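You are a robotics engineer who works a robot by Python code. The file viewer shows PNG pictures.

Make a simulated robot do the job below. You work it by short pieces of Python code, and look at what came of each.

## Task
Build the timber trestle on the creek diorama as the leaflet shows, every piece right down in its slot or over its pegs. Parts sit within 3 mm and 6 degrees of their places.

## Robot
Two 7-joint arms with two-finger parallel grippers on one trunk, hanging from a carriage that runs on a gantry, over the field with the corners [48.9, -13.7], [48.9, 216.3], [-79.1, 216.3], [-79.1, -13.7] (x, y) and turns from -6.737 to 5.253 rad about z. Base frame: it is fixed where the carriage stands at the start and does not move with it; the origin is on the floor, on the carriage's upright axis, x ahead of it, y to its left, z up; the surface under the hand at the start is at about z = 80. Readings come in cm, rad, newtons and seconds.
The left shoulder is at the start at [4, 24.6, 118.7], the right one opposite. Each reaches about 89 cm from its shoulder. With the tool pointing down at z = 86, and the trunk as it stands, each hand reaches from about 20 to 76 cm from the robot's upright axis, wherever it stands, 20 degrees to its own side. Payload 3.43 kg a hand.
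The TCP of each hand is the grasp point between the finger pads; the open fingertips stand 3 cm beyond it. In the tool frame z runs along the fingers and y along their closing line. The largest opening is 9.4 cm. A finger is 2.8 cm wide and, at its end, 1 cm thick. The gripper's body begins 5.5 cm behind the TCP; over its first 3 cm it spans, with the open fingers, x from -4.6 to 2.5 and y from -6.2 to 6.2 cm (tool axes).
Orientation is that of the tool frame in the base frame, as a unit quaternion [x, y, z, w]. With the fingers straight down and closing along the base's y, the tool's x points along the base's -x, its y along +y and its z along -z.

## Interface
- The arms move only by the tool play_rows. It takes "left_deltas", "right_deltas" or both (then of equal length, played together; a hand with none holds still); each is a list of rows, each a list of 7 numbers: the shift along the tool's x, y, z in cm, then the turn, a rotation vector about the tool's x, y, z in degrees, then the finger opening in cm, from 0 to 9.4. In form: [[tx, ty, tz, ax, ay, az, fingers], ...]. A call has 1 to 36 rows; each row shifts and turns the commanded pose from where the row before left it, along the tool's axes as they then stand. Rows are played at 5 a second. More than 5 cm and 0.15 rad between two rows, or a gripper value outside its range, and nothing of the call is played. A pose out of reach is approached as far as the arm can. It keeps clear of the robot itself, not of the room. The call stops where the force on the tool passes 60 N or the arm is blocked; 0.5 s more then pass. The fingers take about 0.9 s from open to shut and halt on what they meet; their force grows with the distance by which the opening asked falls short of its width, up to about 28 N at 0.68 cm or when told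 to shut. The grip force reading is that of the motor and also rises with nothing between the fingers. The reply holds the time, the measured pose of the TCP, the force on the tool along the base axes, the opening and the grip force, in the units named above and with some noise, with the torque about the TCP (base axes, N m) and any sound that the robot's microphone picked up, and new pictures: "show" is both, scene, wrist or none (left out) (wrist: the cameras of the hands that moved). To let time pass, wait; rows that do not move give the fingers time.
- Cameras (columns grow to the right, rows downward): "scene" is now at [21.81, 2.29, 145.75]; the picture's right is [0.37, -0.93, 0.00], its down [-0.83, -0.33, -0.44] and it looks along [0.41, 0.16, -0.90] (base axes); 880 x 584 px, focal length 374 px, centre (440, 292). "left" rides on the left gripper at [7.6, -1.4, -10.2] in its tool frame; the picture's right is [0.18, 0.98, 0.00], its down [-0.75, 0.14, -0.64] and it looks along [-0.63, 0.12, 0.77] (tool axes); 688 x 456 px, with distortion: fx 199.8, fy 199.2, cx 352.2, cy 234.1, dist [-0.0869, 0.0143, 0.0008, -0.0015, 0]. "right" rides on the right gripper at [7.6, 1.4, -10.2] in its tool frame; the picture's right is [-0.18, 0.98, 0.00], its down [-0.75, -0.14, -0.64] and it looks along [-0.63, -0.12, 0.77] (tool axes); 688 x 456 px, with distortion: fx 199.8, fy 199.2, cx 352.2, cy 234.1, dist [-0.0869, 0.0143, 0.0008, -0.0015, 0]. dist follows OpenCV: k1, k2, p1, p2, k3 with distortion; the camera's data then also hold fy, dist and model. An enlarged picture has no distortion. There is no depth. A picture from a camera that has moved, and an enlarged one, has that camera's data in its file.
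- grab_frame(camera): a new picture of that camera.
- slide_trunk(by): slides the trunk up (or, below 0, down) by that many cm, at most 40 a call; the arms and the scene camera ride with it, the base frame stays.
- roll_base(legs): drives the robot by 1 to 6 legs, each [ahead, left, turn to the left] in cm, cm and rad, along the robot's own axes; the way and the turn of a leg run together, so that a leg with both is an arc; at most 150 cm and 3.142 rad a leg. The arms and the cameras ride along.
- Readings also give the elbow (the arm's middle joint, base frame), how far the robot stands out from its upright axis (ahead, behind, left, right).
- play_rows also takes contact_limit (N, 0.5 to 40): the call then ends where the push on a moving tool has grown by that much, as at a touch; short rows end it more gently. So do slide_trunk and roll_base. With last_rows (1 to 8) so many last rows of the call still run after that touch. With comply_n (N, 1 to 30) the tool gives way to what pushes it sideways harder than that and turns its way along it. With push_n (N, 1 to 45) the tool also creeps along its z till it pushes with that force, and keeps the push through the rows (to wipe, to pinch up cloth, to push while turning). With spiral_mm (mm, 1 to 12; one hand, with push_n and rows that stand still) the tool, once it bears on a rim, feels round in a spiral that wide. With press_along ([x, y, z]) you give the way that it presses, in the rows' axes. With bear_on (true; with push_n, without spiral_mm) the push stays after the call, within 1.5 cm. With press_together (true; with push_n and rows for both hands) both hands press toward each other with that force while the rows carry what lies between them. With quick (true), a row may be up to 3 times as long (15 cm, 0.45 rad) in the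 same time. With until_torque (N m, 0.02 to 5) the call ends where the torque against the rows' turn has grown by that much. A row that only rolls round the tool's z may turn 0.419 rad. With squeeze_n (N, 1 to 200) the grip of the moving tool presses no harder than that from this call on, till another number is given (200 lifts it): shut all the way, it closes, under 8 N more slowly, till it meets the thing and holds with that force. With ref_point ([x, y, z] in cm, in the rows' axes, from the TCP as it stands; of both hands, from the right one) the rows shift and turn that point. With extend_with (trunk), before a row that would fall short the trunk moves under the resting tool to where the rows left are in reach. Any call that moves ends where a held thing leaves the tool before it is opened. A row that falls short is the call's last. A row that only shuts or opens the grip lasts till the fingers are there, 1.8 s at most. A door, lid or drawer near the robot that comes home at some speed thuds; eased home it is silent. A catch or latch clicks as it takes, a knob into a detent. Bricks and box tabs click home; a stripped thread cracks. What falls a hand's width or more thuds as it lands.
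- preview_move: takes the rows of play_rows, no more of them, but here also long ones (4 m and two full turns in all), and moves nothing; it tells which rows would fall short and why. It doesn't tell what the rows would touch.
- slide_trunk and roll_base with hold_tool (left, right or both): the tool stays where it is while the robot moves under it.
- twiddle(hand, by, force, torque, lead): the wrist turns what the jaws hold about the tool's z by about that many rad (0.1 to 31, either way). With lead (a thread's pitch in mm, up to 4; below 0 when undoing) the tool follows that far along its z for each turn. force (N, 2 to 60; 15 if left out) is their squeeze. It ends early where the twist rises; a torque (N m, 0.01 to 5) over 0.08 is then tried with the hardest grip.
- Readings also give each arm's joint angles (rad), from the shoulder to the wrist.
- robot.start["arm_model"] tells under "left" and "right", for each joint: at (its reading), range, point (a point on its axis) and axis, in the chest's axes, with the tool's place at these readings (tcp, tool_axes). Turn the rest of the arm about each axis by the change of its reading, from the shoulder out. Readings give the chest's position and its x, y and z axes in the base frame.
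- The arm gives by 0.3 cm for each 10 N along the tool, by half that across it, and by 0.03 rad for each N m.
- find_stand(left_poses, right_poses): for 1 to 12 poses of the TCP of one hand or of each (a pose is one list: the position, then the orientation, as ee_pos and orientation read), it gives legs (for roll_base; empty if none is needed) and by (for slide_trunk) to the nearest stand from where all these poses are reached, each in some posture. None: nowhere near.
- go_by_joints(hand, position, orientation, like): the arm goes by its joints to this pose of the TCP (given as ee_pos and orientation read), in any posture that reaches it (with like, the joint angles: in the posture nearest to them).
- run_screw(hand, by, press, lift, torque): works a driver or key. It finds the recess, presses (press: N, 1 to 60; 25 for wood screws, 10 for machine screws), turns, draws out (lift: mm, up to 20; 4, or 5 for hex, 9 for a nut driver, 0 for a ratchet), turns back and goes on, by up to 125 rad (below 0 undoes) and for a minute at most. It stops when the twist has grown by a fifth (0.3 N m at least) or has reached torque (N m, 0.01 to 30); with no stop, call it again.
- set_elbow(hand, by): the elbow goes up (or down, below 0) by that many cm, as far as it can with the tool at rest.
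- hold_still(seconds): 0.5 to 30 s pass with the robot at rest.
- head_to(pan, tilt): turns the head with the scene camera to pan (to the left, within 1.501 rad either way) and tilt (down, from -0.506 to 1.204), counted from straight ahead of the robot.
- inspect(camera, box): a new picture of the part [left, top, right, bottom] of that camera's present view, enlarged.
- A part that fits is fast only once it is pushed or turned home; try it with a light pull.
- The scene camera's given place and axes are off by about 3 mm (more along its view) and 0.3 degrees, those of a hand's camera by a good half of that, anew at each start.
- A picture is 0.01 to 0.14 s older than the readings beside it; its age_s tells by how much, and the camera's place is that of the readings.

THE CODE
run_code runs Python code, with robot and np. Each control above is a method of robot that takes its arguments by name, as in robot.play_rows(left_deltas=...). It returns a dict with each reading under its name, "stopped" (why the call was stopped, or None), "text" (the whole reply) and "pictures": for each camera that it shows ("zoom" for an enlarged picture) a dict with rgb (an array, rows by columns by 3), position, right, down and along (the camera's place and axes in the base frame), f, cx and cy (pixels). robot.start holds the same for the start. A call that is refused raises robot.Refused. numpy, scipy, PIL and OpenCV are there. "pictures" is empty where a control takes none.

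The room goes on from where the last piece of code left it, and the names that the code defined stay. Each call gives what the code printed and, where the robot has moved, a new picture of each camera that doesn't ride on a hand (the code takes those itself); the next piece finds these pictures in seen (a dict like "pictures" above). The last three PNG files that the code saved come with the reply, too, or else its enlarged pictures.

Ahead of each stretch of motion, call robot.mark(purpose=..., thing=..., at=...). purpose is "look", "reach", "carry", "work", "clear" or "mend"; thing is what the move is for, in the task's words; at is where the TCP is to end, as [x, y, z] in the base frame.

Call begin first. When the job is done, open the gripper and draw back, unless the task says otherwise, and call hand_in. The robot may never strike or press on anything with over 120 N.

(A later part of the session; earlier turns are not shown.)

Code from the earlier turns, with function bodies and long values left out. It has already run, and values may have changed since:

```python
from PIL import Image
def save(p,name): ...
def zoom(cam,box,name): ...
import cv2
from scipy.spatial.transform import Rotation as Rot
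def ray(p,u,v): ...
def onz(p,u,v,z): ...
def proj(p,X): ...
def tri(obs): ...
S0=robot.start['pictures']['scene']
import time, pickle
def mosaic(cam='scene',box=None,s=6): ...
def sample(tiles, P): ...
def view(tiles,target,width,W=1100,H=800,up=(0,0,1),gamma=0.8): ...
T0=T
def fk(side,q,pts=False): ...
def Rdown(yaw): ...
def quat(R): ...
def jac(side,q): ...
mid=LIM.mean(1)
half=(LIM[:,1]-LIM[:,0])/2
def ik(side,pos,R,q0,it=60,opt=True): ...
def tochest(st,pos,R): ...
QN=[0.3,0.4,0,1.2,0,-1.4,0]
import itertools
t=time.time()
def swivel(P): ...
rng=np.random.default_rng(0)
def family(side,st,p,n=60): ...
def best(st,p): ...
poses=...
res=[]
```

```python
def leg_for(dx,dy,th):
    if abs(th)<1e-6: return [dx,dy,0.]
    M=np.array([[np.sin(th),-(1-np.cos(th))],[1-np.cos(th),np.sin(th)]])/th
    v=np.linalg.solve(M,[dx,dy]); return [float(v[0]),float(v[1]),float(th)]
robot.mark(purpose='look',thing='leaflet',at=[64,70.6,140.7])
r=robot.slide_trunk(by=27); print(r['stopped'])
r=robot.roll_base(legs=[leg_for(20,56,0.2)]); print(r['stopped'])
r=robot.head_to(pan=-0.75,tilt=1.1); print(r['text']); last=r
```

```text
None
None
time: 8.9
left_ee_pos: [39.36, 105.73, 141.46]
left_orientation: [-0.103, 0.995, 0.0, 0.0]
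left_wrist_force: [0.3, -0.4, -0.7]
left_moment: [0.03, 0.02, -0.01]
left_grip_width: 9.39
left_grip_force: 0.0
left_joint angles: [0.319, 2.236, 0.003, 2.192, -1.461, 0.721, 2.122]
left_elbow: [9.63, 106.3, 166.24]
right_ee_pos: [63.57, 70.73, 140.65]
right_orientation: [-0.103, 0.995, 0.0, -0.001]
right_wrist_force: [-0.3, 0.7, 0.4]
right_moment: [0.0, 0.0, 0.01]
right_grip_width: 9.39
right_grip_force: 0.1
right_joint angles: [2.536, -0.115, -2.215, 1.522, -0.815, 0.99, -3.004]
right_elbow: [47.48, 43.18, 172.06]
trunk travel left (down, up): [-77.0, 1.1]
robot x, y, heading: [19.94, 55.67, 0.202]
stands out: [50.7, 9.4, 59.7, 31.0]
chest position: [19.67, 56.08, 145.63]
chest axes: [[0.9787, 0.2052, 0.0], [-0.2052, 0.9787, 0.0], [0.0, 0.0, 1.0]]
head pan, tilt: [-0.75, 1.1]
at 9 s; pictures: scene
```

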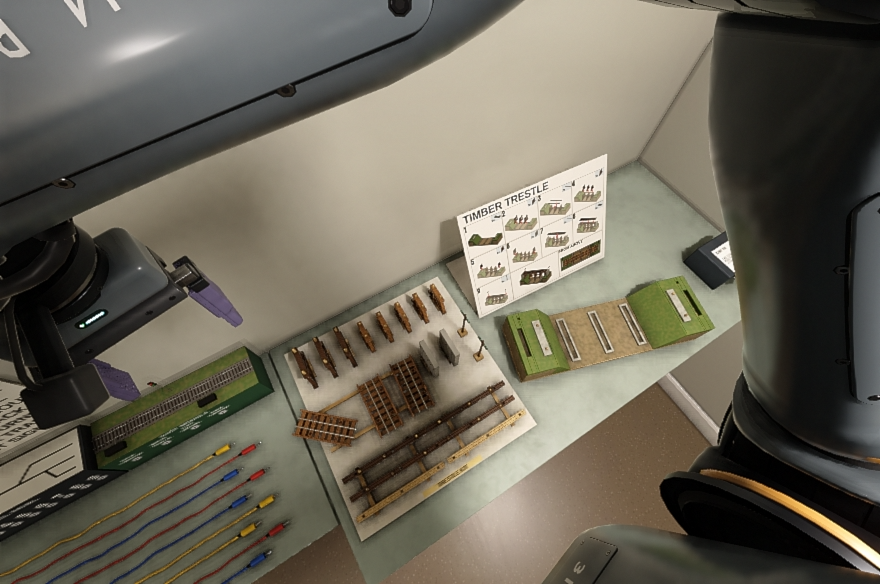

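```python
T1=mosaic('scene',[275,145,725,545])
S1=seen['scene']; print({k:v for k,v in S1.items() if k!='rgb'})
print(tri([(S0,606,283),(S1,604,257)]))
c=[(456,217),(607,154),(604,257),(480,318)]
# homography-based rectification via rays
W,H=1800,1400
Hm=cv2.getPerspectiveTransform(np.float32([[0,0],[W,0],[W,H],[0,H]]),np.float32(c))
uu,vv=np.meshgrid(np.arange(W),np.arange(H)); g=np.stack([uu,vv,np.ones_like(uu)],-1)@Hm.T; u=g[...,0]/g[...,2]; v=g[...,1]/g[...,2]
P=S1['position']+50*(((u-440)/S1['f'])[...,None]*S1['right']+((v-292)/S1['f'])[...,None]*S1['down']+S1['along'])
leaf=sample(T1,P); Image.fromarray(leaf).save('a.png')
```

```text
{'position': array([ 40.76,  56.01, 172.82]), 'right': array([-0.52, -0.86,  0.  ]), 'down': array([-0.76,  0.46, -0.45]), 'along': array([ 0.39, -0.23, -0.89]), 'f': 374.2, 'cx': 440.0, 'cy': 292.0, 'age_s': 0.03}
(array([ 66.38, -15.76,  79.57]), array([0.03, 0.03]))
at 9 s; pictures: a.png
```

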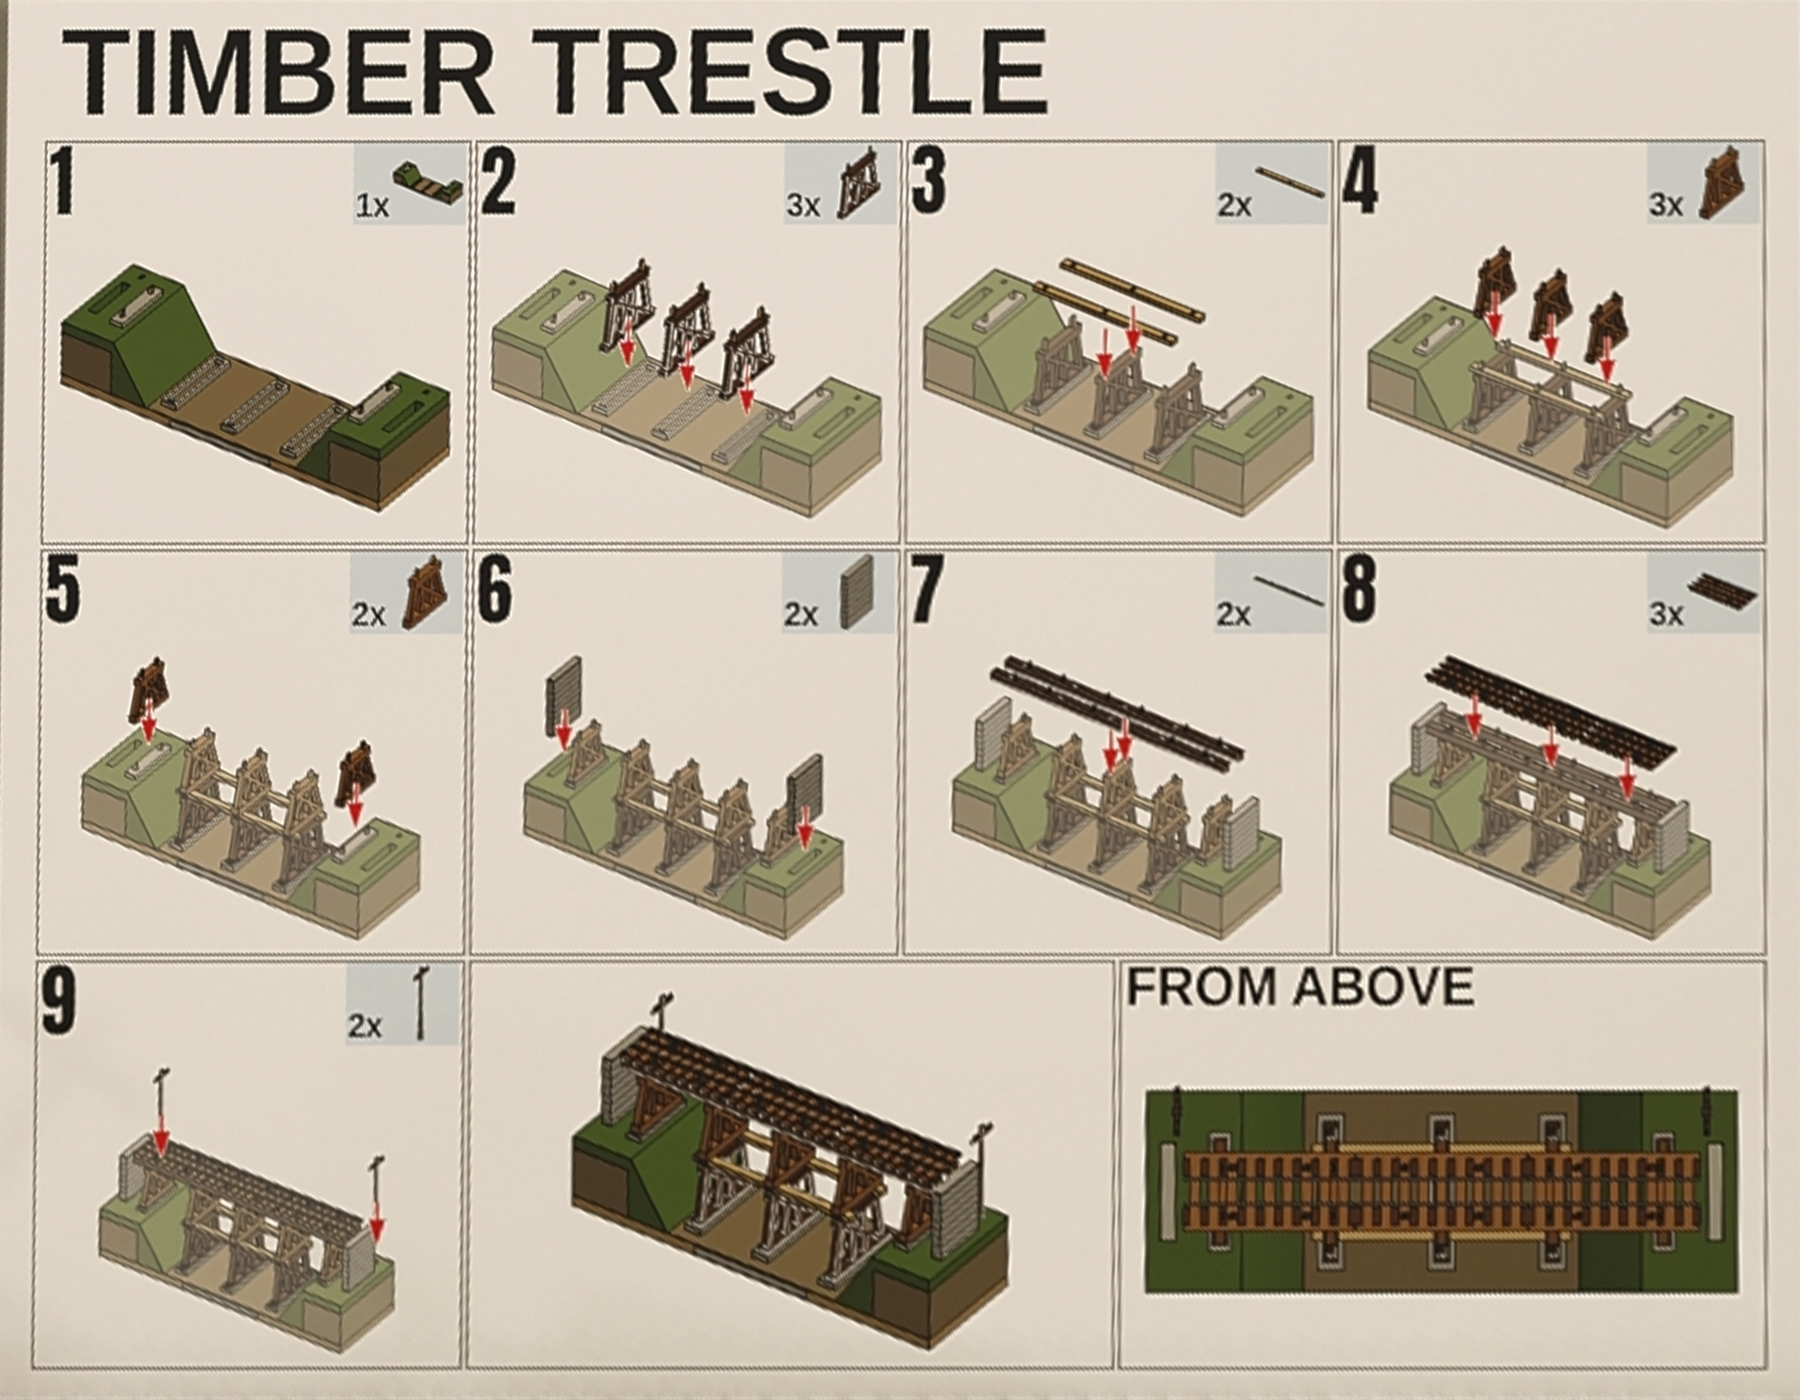

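```python
save(view(T1,[75,52,85],46,W=1500,H=700,up=(1,0,0)),'a.png')
save(view(T1,[60,54,83],48,W=1500,H=700,up=(1,0,0)),'b.png')
save(view(T1,[46,53,82],48,W=1500,H=560,up=(1,0,0)),'c.png')
```

```text
at 9 s; pictures: a.png, b.png, c.png
```

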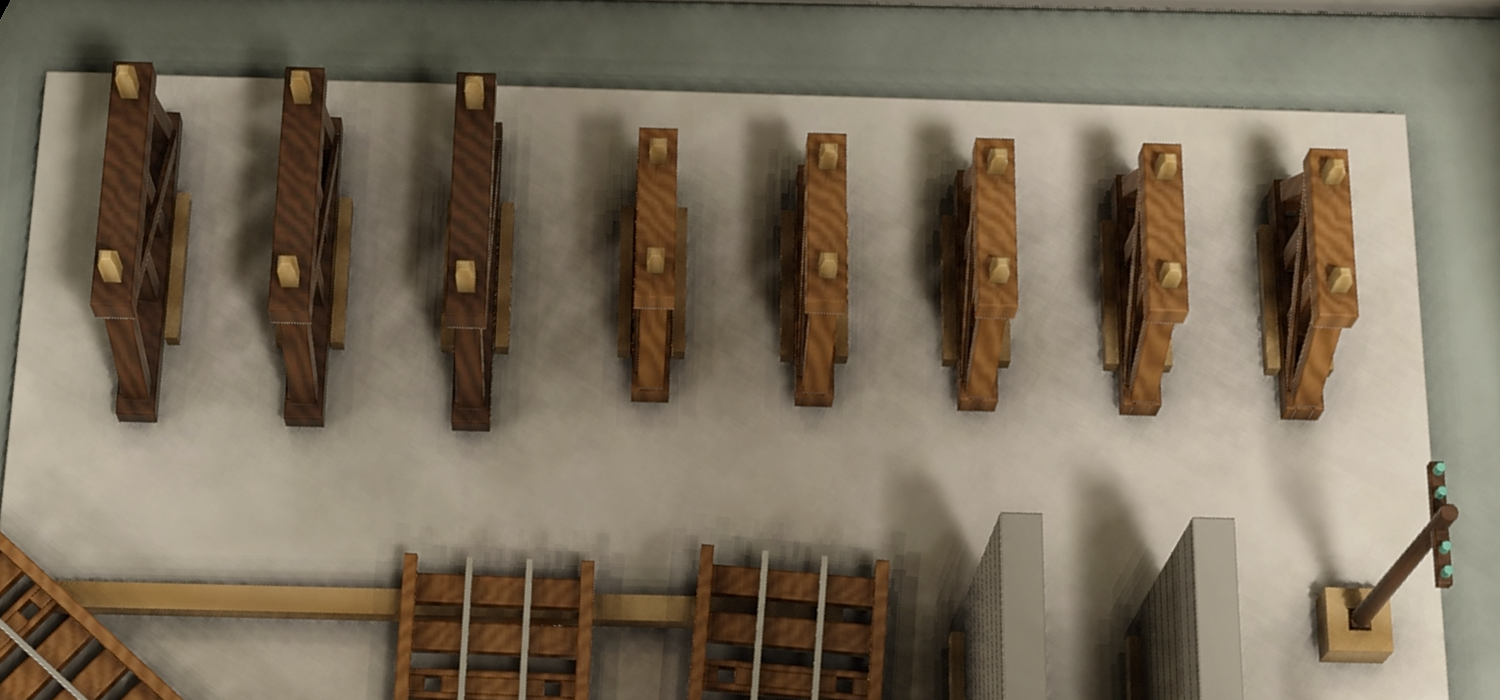

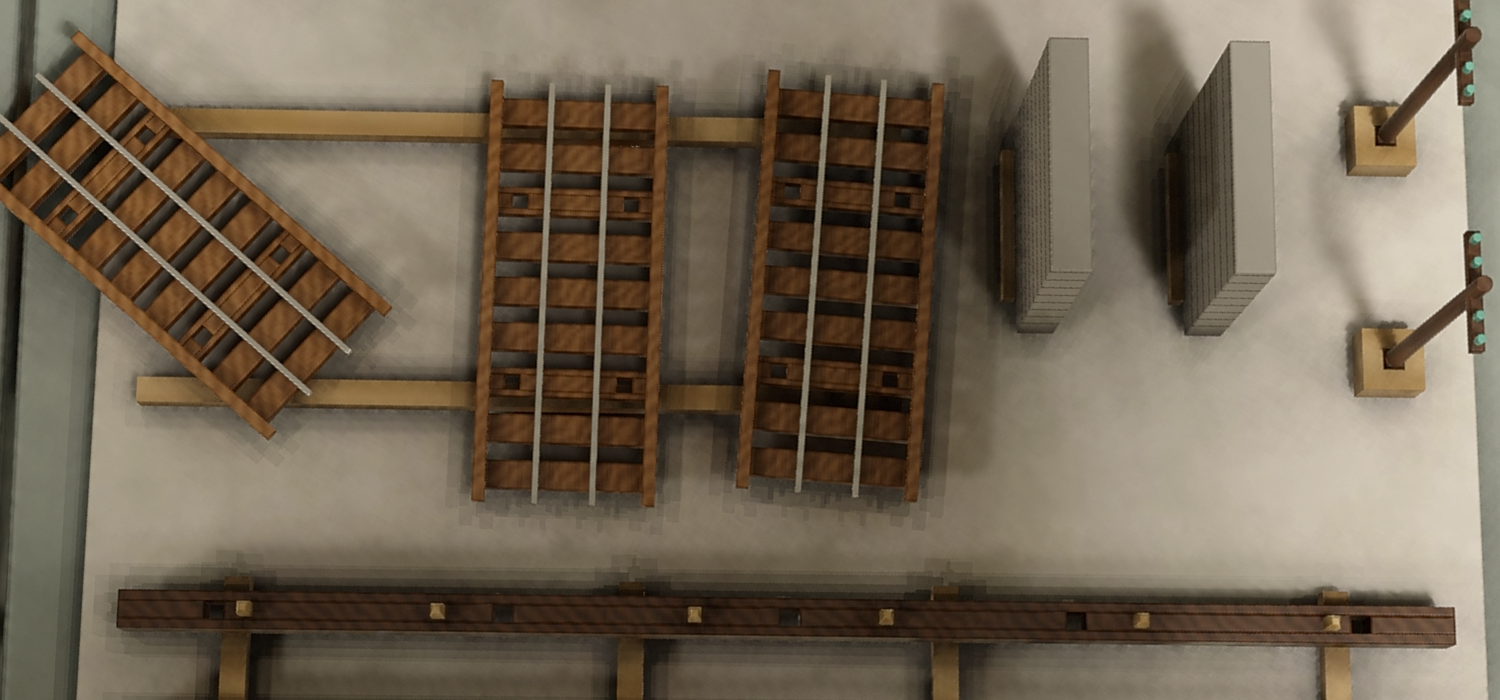

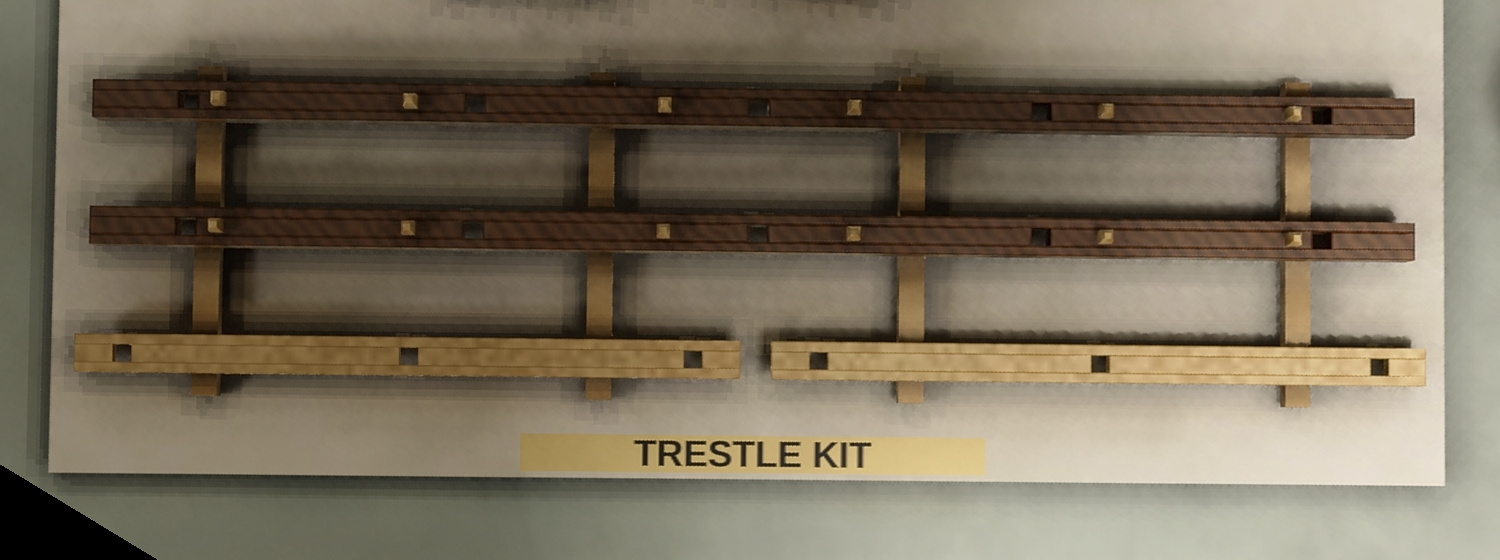

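```python
V0=view(T0,[49,2,85],62,W=1700,H=900,up=(0.95,-0.3,0)); save(V0,'a.png')
V1=view(T1,[49,3,85],56,W=1700,H=900,up=(0.95,-0.3,0)); save(V1,'b.png')
```

```text
at 9 s; pictures: a.png, b.png
```

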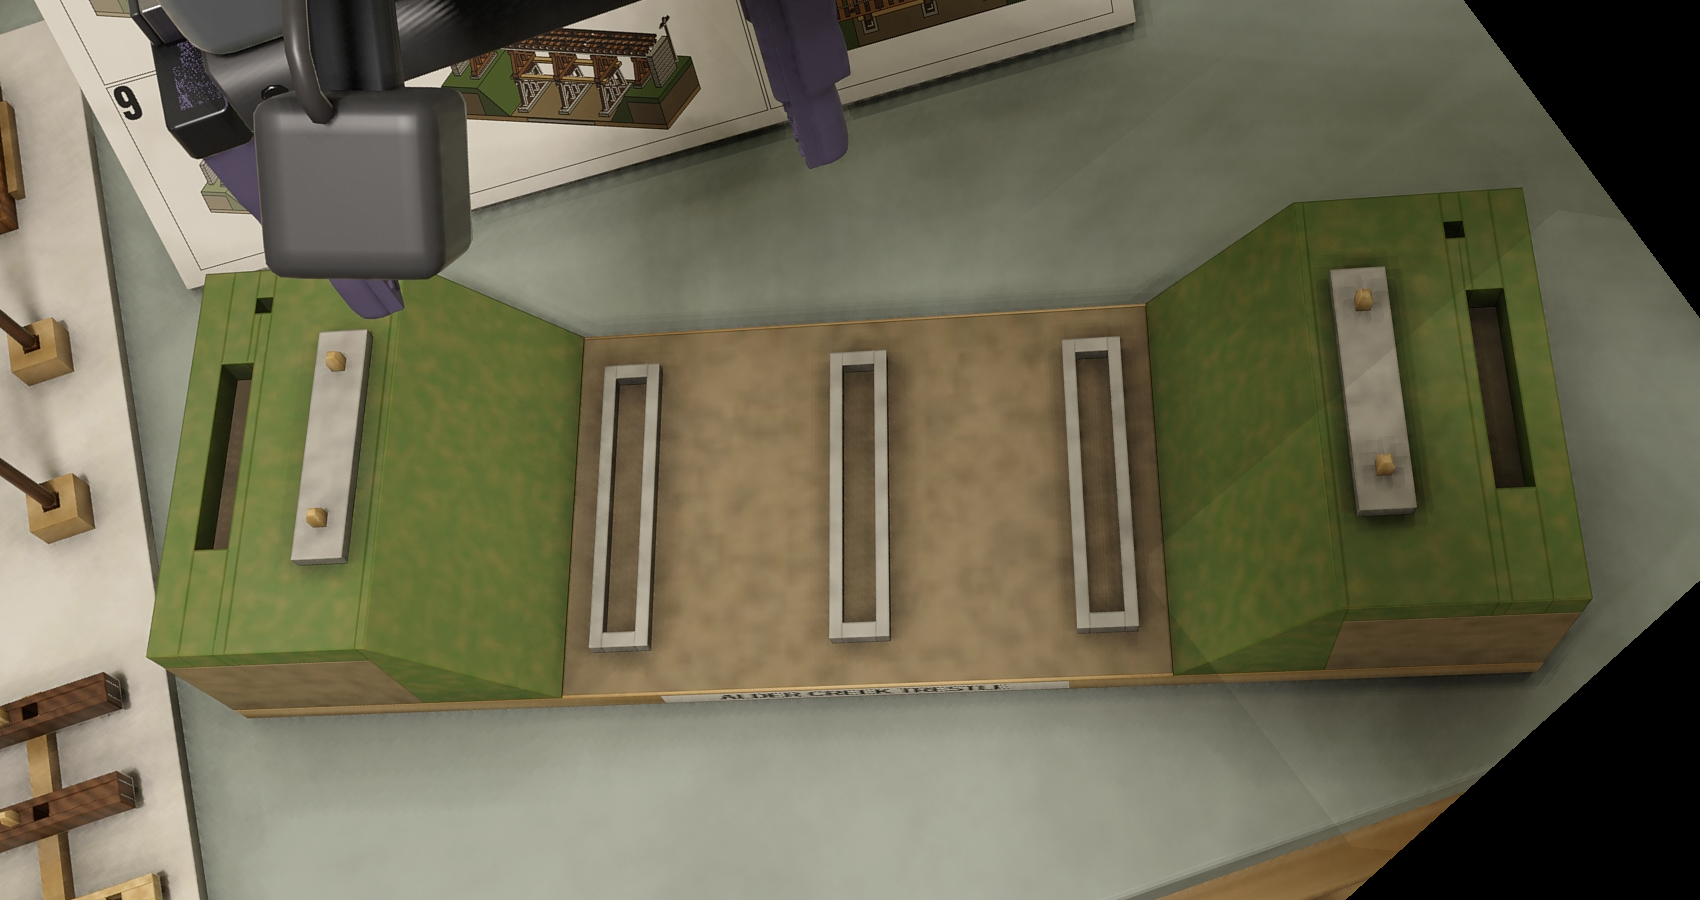

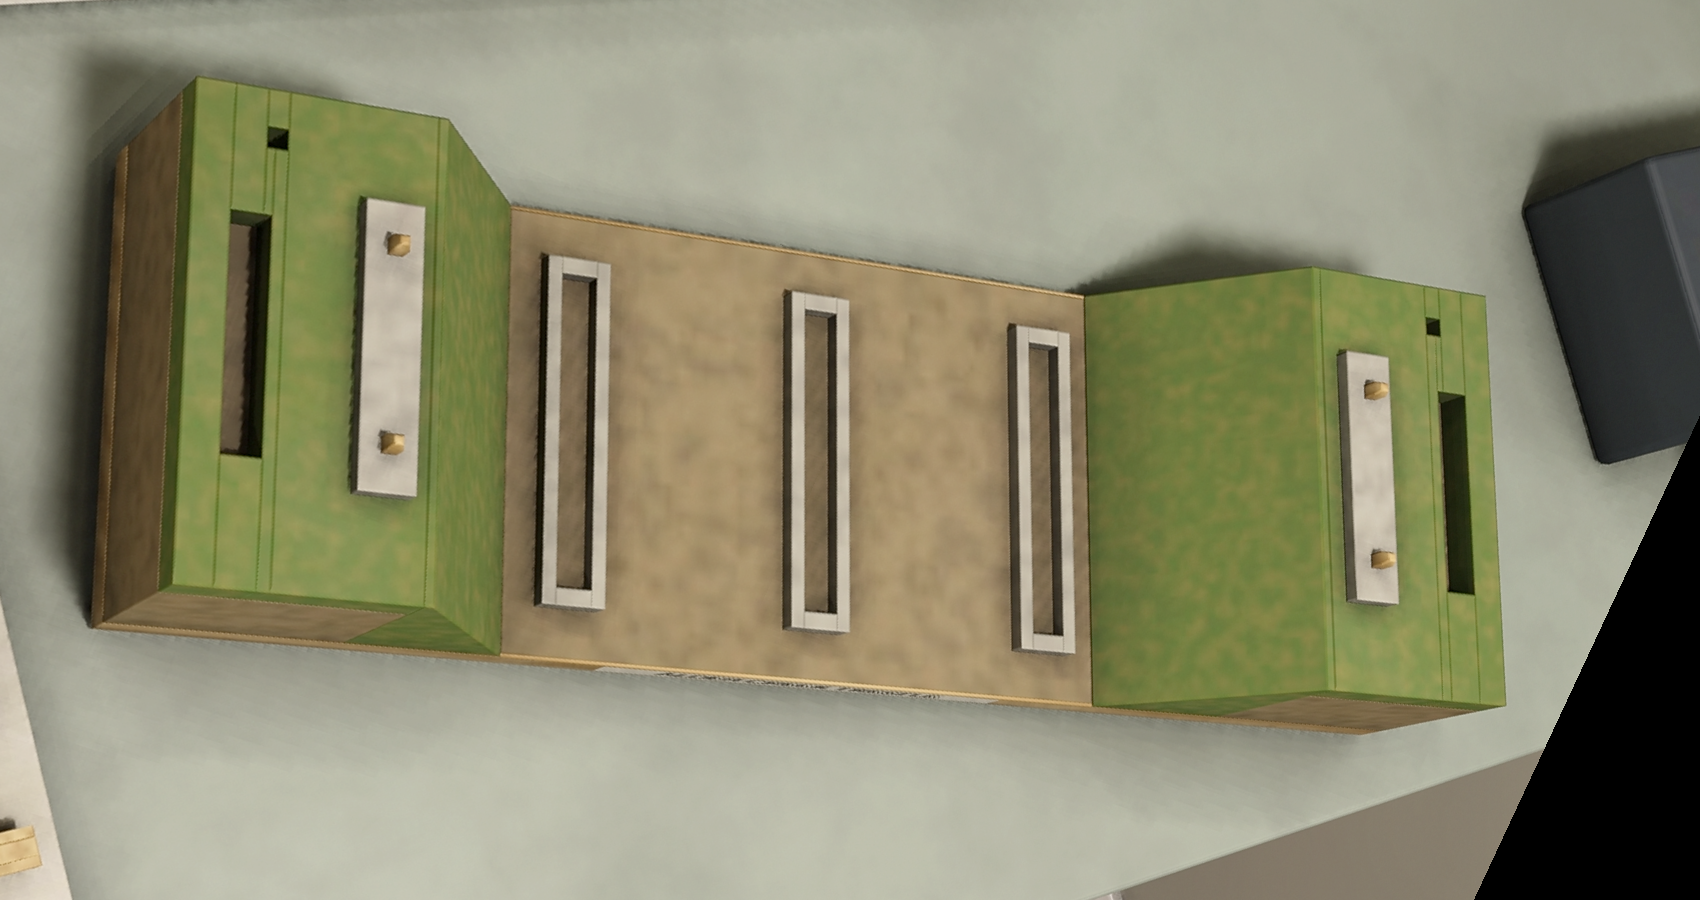

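```python
pts=dict(
 s1_BL=((605,366),(549,256)),s1_BR=((660,364),(610,264)),s1_FL=((589,646),(541,603)),s1_FR=((649,645),(605,608)),
 s1i_BL=((617,378),(562,274)),s1i_FR=((636,631),(591,590)),
 s2_BL=((830,353),(792,291)),s2_BR=((886,351),(849,299)),s2_FL=((830,638),(791,627)),s2_FR=((890,636),(849,631)),
 s3_BL=((1063,340),(1016,324)),s3_BR=((1120,337),(1069,332)),s3_FL=((1077,628),(1021,649)),s3_FR=((1138,626),(1075,653)),
 fL_BL=((320,332),(367,198)),fL_BR=((371,330),(425,207)),fL_FL=((291,559),(358,492)),fL_FR=((346,558),(417,496)),
 fR_BL=((1330,270),(1346,351)),fR_BR=((1385,267),(1388,356)),fR_FL=((1358,510),(1354,601)),fR_FR=((1416,508),(1398,604)),
 wL_BL=((222,365),(231,209)),wL_BR=((253,364),(271,215)),wL_FL=((195,550),(220,454)),wL_FR=((226,549),(261,457)),
 wR_BL=((1466,290),(1438,393)),wR_BR=((1502,288),(1465,396)),wR_FL=((1496,488),(1447,592)),wR_FR=((1535,487),(1475,594)),
 pL=((264,305),(278,138)),pR=((1453,229),(1433,327)),
 c_BL=((206,274),(198,76)),c_FL=((147,655),(173,584)),c_BR=((1522,187),(1486,296)),c_FR=((1592,598),(1506,706)),
 k_BL=((585,338),(512,207)),k_FR=((1172,674),(1092,706)),bot_FL=((246,717),(91,628)),
 pegLB=((335,358),(402,243)),pegLF=((315,516),(396,443)),pegRB=((1364,297),(1381,389)),pegRF=((1386,463),(1388,559)))
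D={}
for k,(a,b) in pts.items():
    X,e=tri([(V0,*a),(V1,*b)]); D[k]=X
c=np.mean([D[k] for k in D if k[0]=='s' and 'i' not in k],0); u=(D['c_BL']+D['c_FL']-D['c_BR']-D['c_FR']); yaw=np.degrees(np.arctan2(-u[0],u[1])); print(c,yaw)
Rz=Rot.from_euler('z',yaw,degrees=True).as_matrix()
for k,(a,b) in pts.items():
    X,e=tri([(V0,*a),(V1,*b)]); print(k,X,Rz.T@(X-[c[0],c[1],0]),e)
V0=view(T0,[74,52,85],36,W=1700,H=1150); save(V0,'a.png')
V1=view(T1,[75,52,85],46,W=1700,H=620,up=(1,0,0)); save(V1,'b.png')
```

```text
[49.11  2.08 81.26] -17.173828005024944
s1_BL [57.69 10.13 81.46] [ 5.81 10.22 81.46] [0.1 0.1]
s1_BR [57.05  7.99 81.35] [ 5.84  7.99 81.35] [0.14 0.14]
s1_FL [46.57 13.63 81.46] [-5.84 10.29 81.46] [0.13 0.13]
s1_FR [45.91 11.44 81.34] [-5.83  8.   81.34] [0.17 0.17]
s1i_BL [57.03  9.81 81.4 ] [ 5.28  9.72 81.4 ] [0.11 0.11]
s1i_FR [46.59 11.77 81.37] [-5.27  8.52 81.37] [0.16 0.16]
s2_BL [55.04  1.41 81.31] [ 5.86  1.12 81.31] [0.12 0.12]
s2_BR [54.37 -0.72 81.27] [ 5.85 -1.12 81.27] [0.16 0.16]
s2_FL [43.84  4.91 81.28] [-5.87  1.14 81.28] [0.15 0.15]
s2_FR [43.2   2.76 81.22] [-5.85 -1.1  81.22] [0.18 0.18]
s3_BL [52.39 -7.39 81.04] [ 5.93 -8.08 81.04] [0.13 0.13]
s3_BR [51.7  -9.5  81.08] [  5.89 -10.3   81.08] [0.14 0.14]
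s3_FL [41.13 -3.8  81.17] [-5.89 -7.98 81.17] [0.13 0.13]
s3_FR [40.47 -5.92 81.19] [ -5.9  -10.19  81.19] [0.16 0.16]
fL_BL [59.01 19.01 88.55] [ 4.45 19.1  88.55] [0.12 0.12]
fL_BR [58.49 17.2  88.38] [ 4.5  17.22 88.38] [0.13 0.13]
fL_FL [50.49 21.66 88.65] [-4.47 19.12 88.65] [0.11 0.11]
fL_FR [50.   19.83 88.39] [-4.39 17.22 88.39] [0.15 0.15]
fR_BL [ 48.26 -15.88  88.01] [  4.48 -17.41  88.01] [0.07 0.07]
fR_BR [ 47.73 -17.69  87.95] [  4.52 -19.3   87.95] [0.1 0.1]
fR_FL [ 39.73 -13.2   87.93] [ -4.45 -17.36  87.93] [0.07 0.07]
fR_FR [ 39.19 -14.98  87.97] [ -4.45 -19.22  87.97] [0.11 0.11]
wL_BL [59.41 23.02 88.  ] [ 3.66 23.05 88.  ] [0.14 0.14]
wL_BR [59.04 21.87 87.98] [ 3.64 21.84 87.98] [0.16 0.16]
wL_FL [52.42 25.2  88.01] [-3.66 23.06 88.01] [0.14 0.14]
wL_FR [52.07 24.06 88.06] [-3.67 21.88 88.06] [0.18 0.18]
wR_BL [ 46.12 -20.03  87.36] [  3.66 -22.    87.36] [0.04 0.04]
wR_BR [ 45.76 -21.19  87.38] [  3.67 -23.22  87.38] [0.07 0.07]
wR_FL [ 39.12 -17.87  87.29] [ -3.65 -22.01  87.29] [0.09 0.09]
wR_FR [ 38.76 -19.07  87.28] [ -3.65 -23.26  87.28] [0.13 0.13]
pL [61.32 21.03 88.  ] [ 6.06 21.71 88.  ] [0.13 0.13]
pR [ 48.47 -20.63  87.4 ] [  6.09 -21.88  87.4 ] [0.06 0.06]
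c_BL [63.48 22.97 88.03] [ 7.56 24.21 88.03] [0.13 0.13]
c_FL [49.08 27.48 88.05] [-7.53 24.26 88.05] [0.12 0.12]
c_BR [ 49.16 -23.54  87.37] [  7.61 -24.46  87.37] [0.06 0.06]
c_FR [ 34.65 -19.04  87.26] [ -7.58 -24.45  87.26] [0.11 0.11]
k_BL [59.62 10.67 80.8 ] [ 7.5  11.31 80.8 ] [0.13 0.13]
k_FR [38.52 -6.48 80.51] [ -7.59 -11.31  80.51] [0.13 0.13]
bot_FL [49.08 27.56 79.85] [-7.56 24.34 79.85] [0.17 0.17]
pegLB [57.4  18.53 89.08] [ 3.06 18.16 89.08] [0.11 0.11]
pegLF [51.57 20.36 89.14] [-3.05 18.2  89.14] [0.15 0.15]
pegRB [ 46.6  -16.32  88.69] [  3.03 -18.32  88.69] [0.1 0.1]
pegRF [ 40.78 -14.55  88.62] [ -3.05 -18.34  88.62] [0.12 0.12]
at 9 s; pictures: a.png, b.png
```

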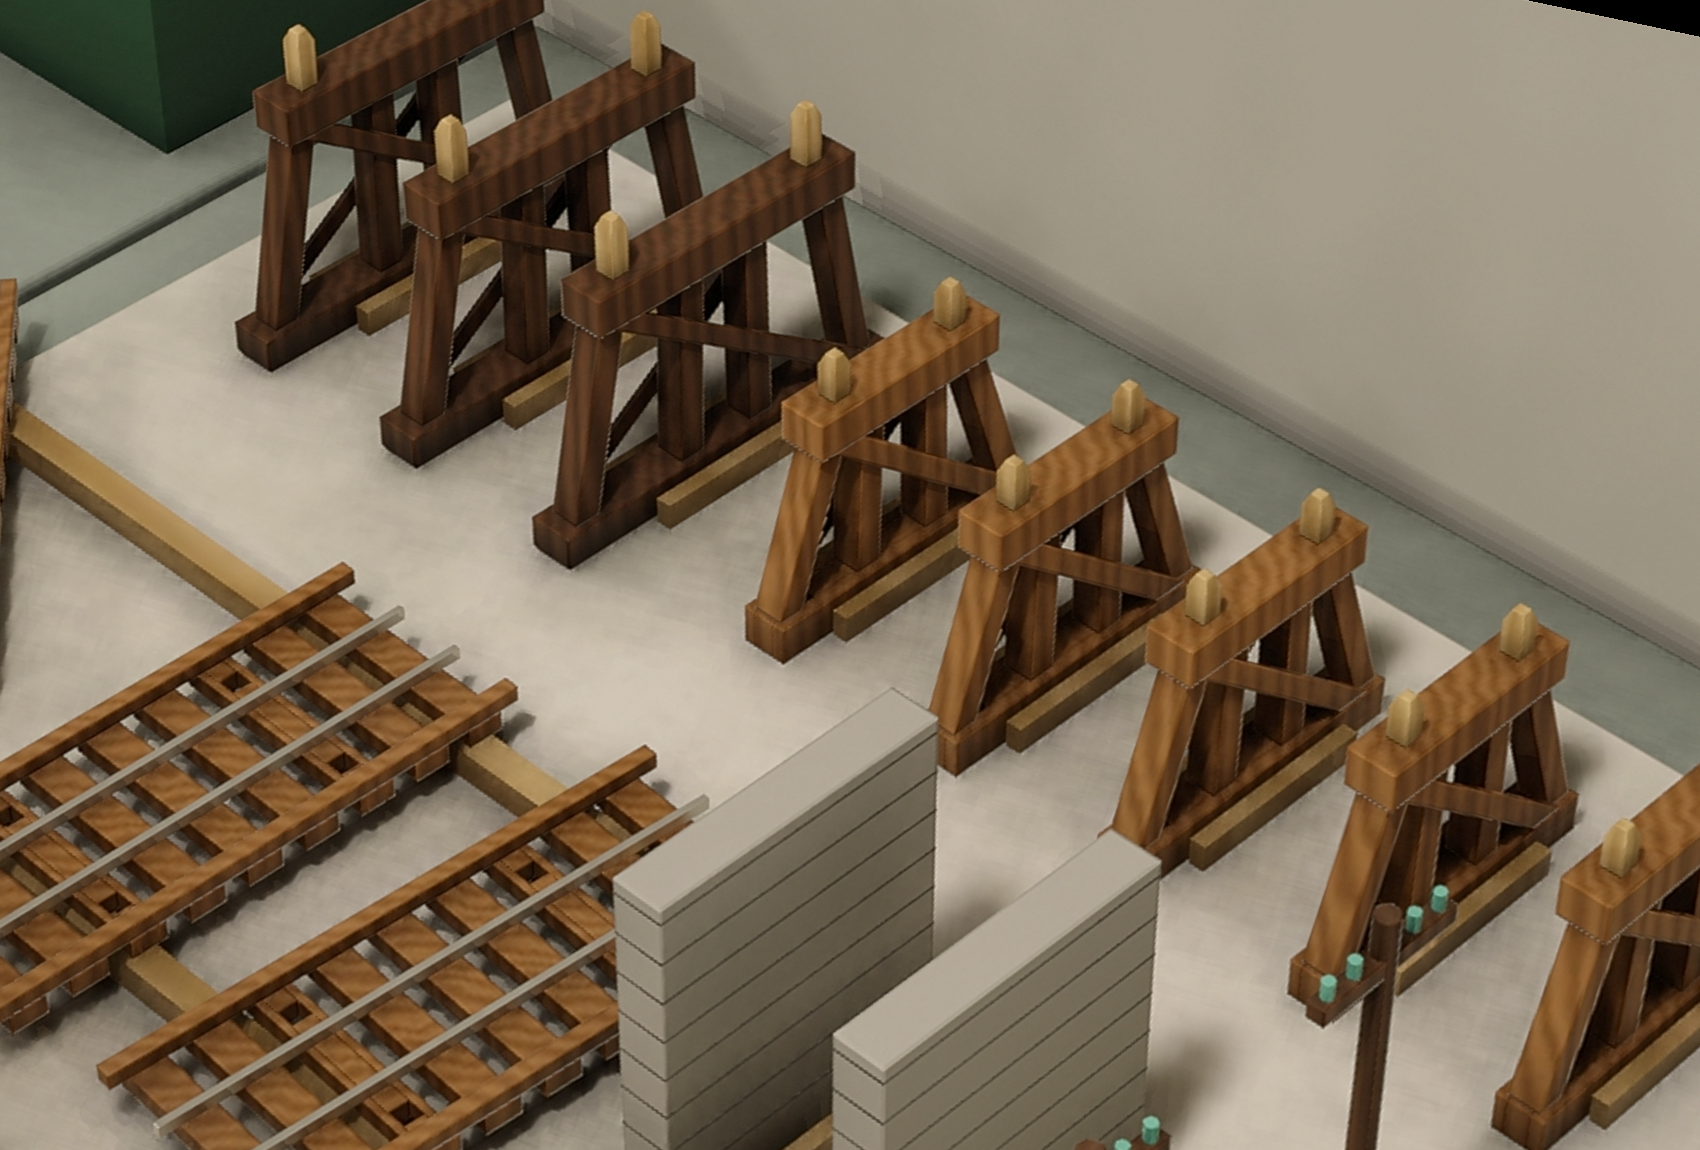

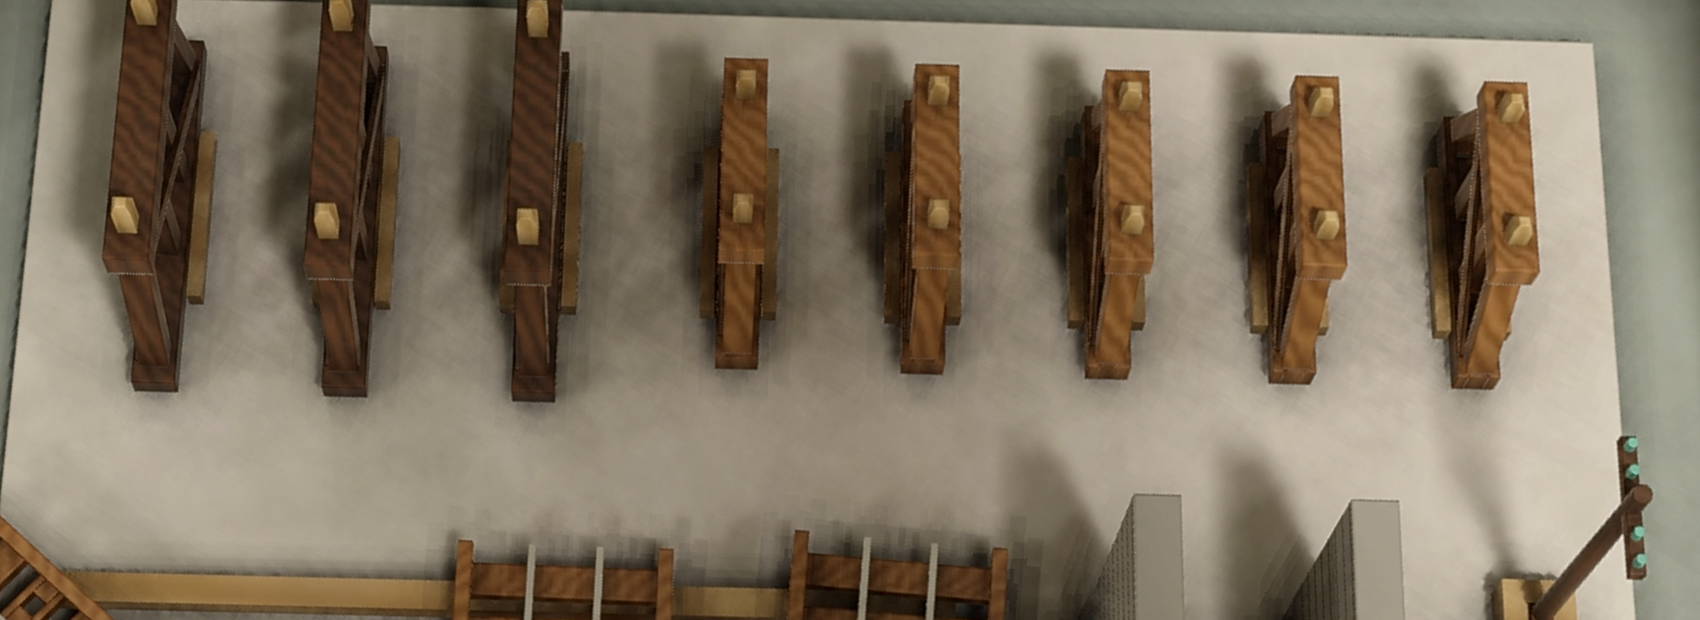

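```python
pts=dict(
 L3capFL=((563,282),(501,268)),L3capFR=((601,304),(547,269)),L3capFRb=((603,338),(548,285)),
 L3sillFLb=((535,546),(512,401)),L3sillFRb=((570,569),(555,402)),L3sillFRt=((570,537),(555,390)),
 L3pegF=((611,213),(526,211)),L3pegB=((806,103),(537,3)),
 L2sillFRb=((417,467),(367,397)),L1sillFRb=((271,372),(178,392)),
 U1capFL=((782,407),(720,248)),U1capFR=((821,432),(764,249)),U1capBR=((999,311),(768,59)),U1capFRb=((823,463),(763,264)),
 U1sillFLb=((747,635),(716,368)),U1sillFRb=((783,662),(758,369)),U1sillFRt=((783,632),(758,357)),U1pegF=((834,350),(743,198)),U1pegB=((950,279),(746,72)),
 U2capFR=((1000,545),(961,255)),U3capFR=((1190,657),(1153,259)),U4capFR=((1395,780),(1347,265)),U5capFR=((1608,913),(1540,271)),U5sillFRb=((1533,1149),(1497,389)),
 W1BL=((892,688),(1134,494)),W1BR=((938,717),(1181,495)),W2BL=((1112,829),(1352,500)),W2BR=((1160,860),(1399,501)),pole=((1388,915),(1640,494)))
for k,(a,b) in pts.items():
    X,e=tri([(V0,*a),(V1,*b)]); print(k,X,e)
V0=view(T0,[53,50,83],50,W=1800,H=1150); save(V0,'a.png')
V1=view(T1,[54,53,82],52,W=1800,H=1100,up=(1,0,0)); save(V1,'b.png')
```

```text
L3capFL [74.87 61.36 87.55] [0.16 0.16]
L3capFR [74.86 60.15 87.57] [0.15 0.15]
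L3capFRb [74.81 60.14 86.65] [0.11 0.11]
L3sillFLb [73.59 61.33 80.79] [0.17 0.17]
L3sillFRb [73.56 60.14 80.81] [0.17 0.17]
L3sillFRt [73.58 60.1  81.76] [0.17 0.17]
L3pegF [75.77 60.67 89.3 ] [0.17 0.17]
L3pegB [81.77 60.58 89.28] [0.16 0.16]
L2sillFRb [73.61 65.36 80.86] [0.17 0.17]
L1sillFRb [73.67 70.6  80.84] [0.18 0.18]
U1capFL [75.92 55.63 86.57] [0.19 0.19]
U1capFR [75.93 54.46 86.52] [0.19 0.19]
U1capBR [81.47 54.38 86.78] [0.14 0.14]
U1capFRb [75.9  54.44 85.67] [0.14 0.14]
U1sillFLb [74.68 55.64 80.79] [0.14 0.14]
U1sillFRb [74.67 54.48 80.73] [0.17 0.17]
U1sillFRt [74.71 54.5  81.57] [0.18 0.18]
U1pegF [76.87 55.03 87.89] [0.14 0.14]
U1pegB [80.54 55.   87.85] [0.16 0.16]
U2capFR [75.87 49.19 86.44] [0.22 0.22]
U3capFR [75.86 44.02 86.45] [0.2 0.2]
U4capFR [75.82 38.76 86.43] [0.17 0.17]
U5capFR [75.73 33.52 86.4 ] [0.19 0.19]
U5sillFRb [74.35 33.57 80.88] [0.2 0.2]
W1BL [68.14 45.14 89.85] [0.14 0.14]
W1BR [68.13 43.95 89.85] [0.14 0.14]
W2BL [68.1  39.61 89.81] [0.12 0.12]
W2BR [68.07 38.43 89.83] [0.13 0.13]
pole [67.49 33.01 92.5 ] [0.1 0.1]
at 9 s; pictures: a.png, b.png
```

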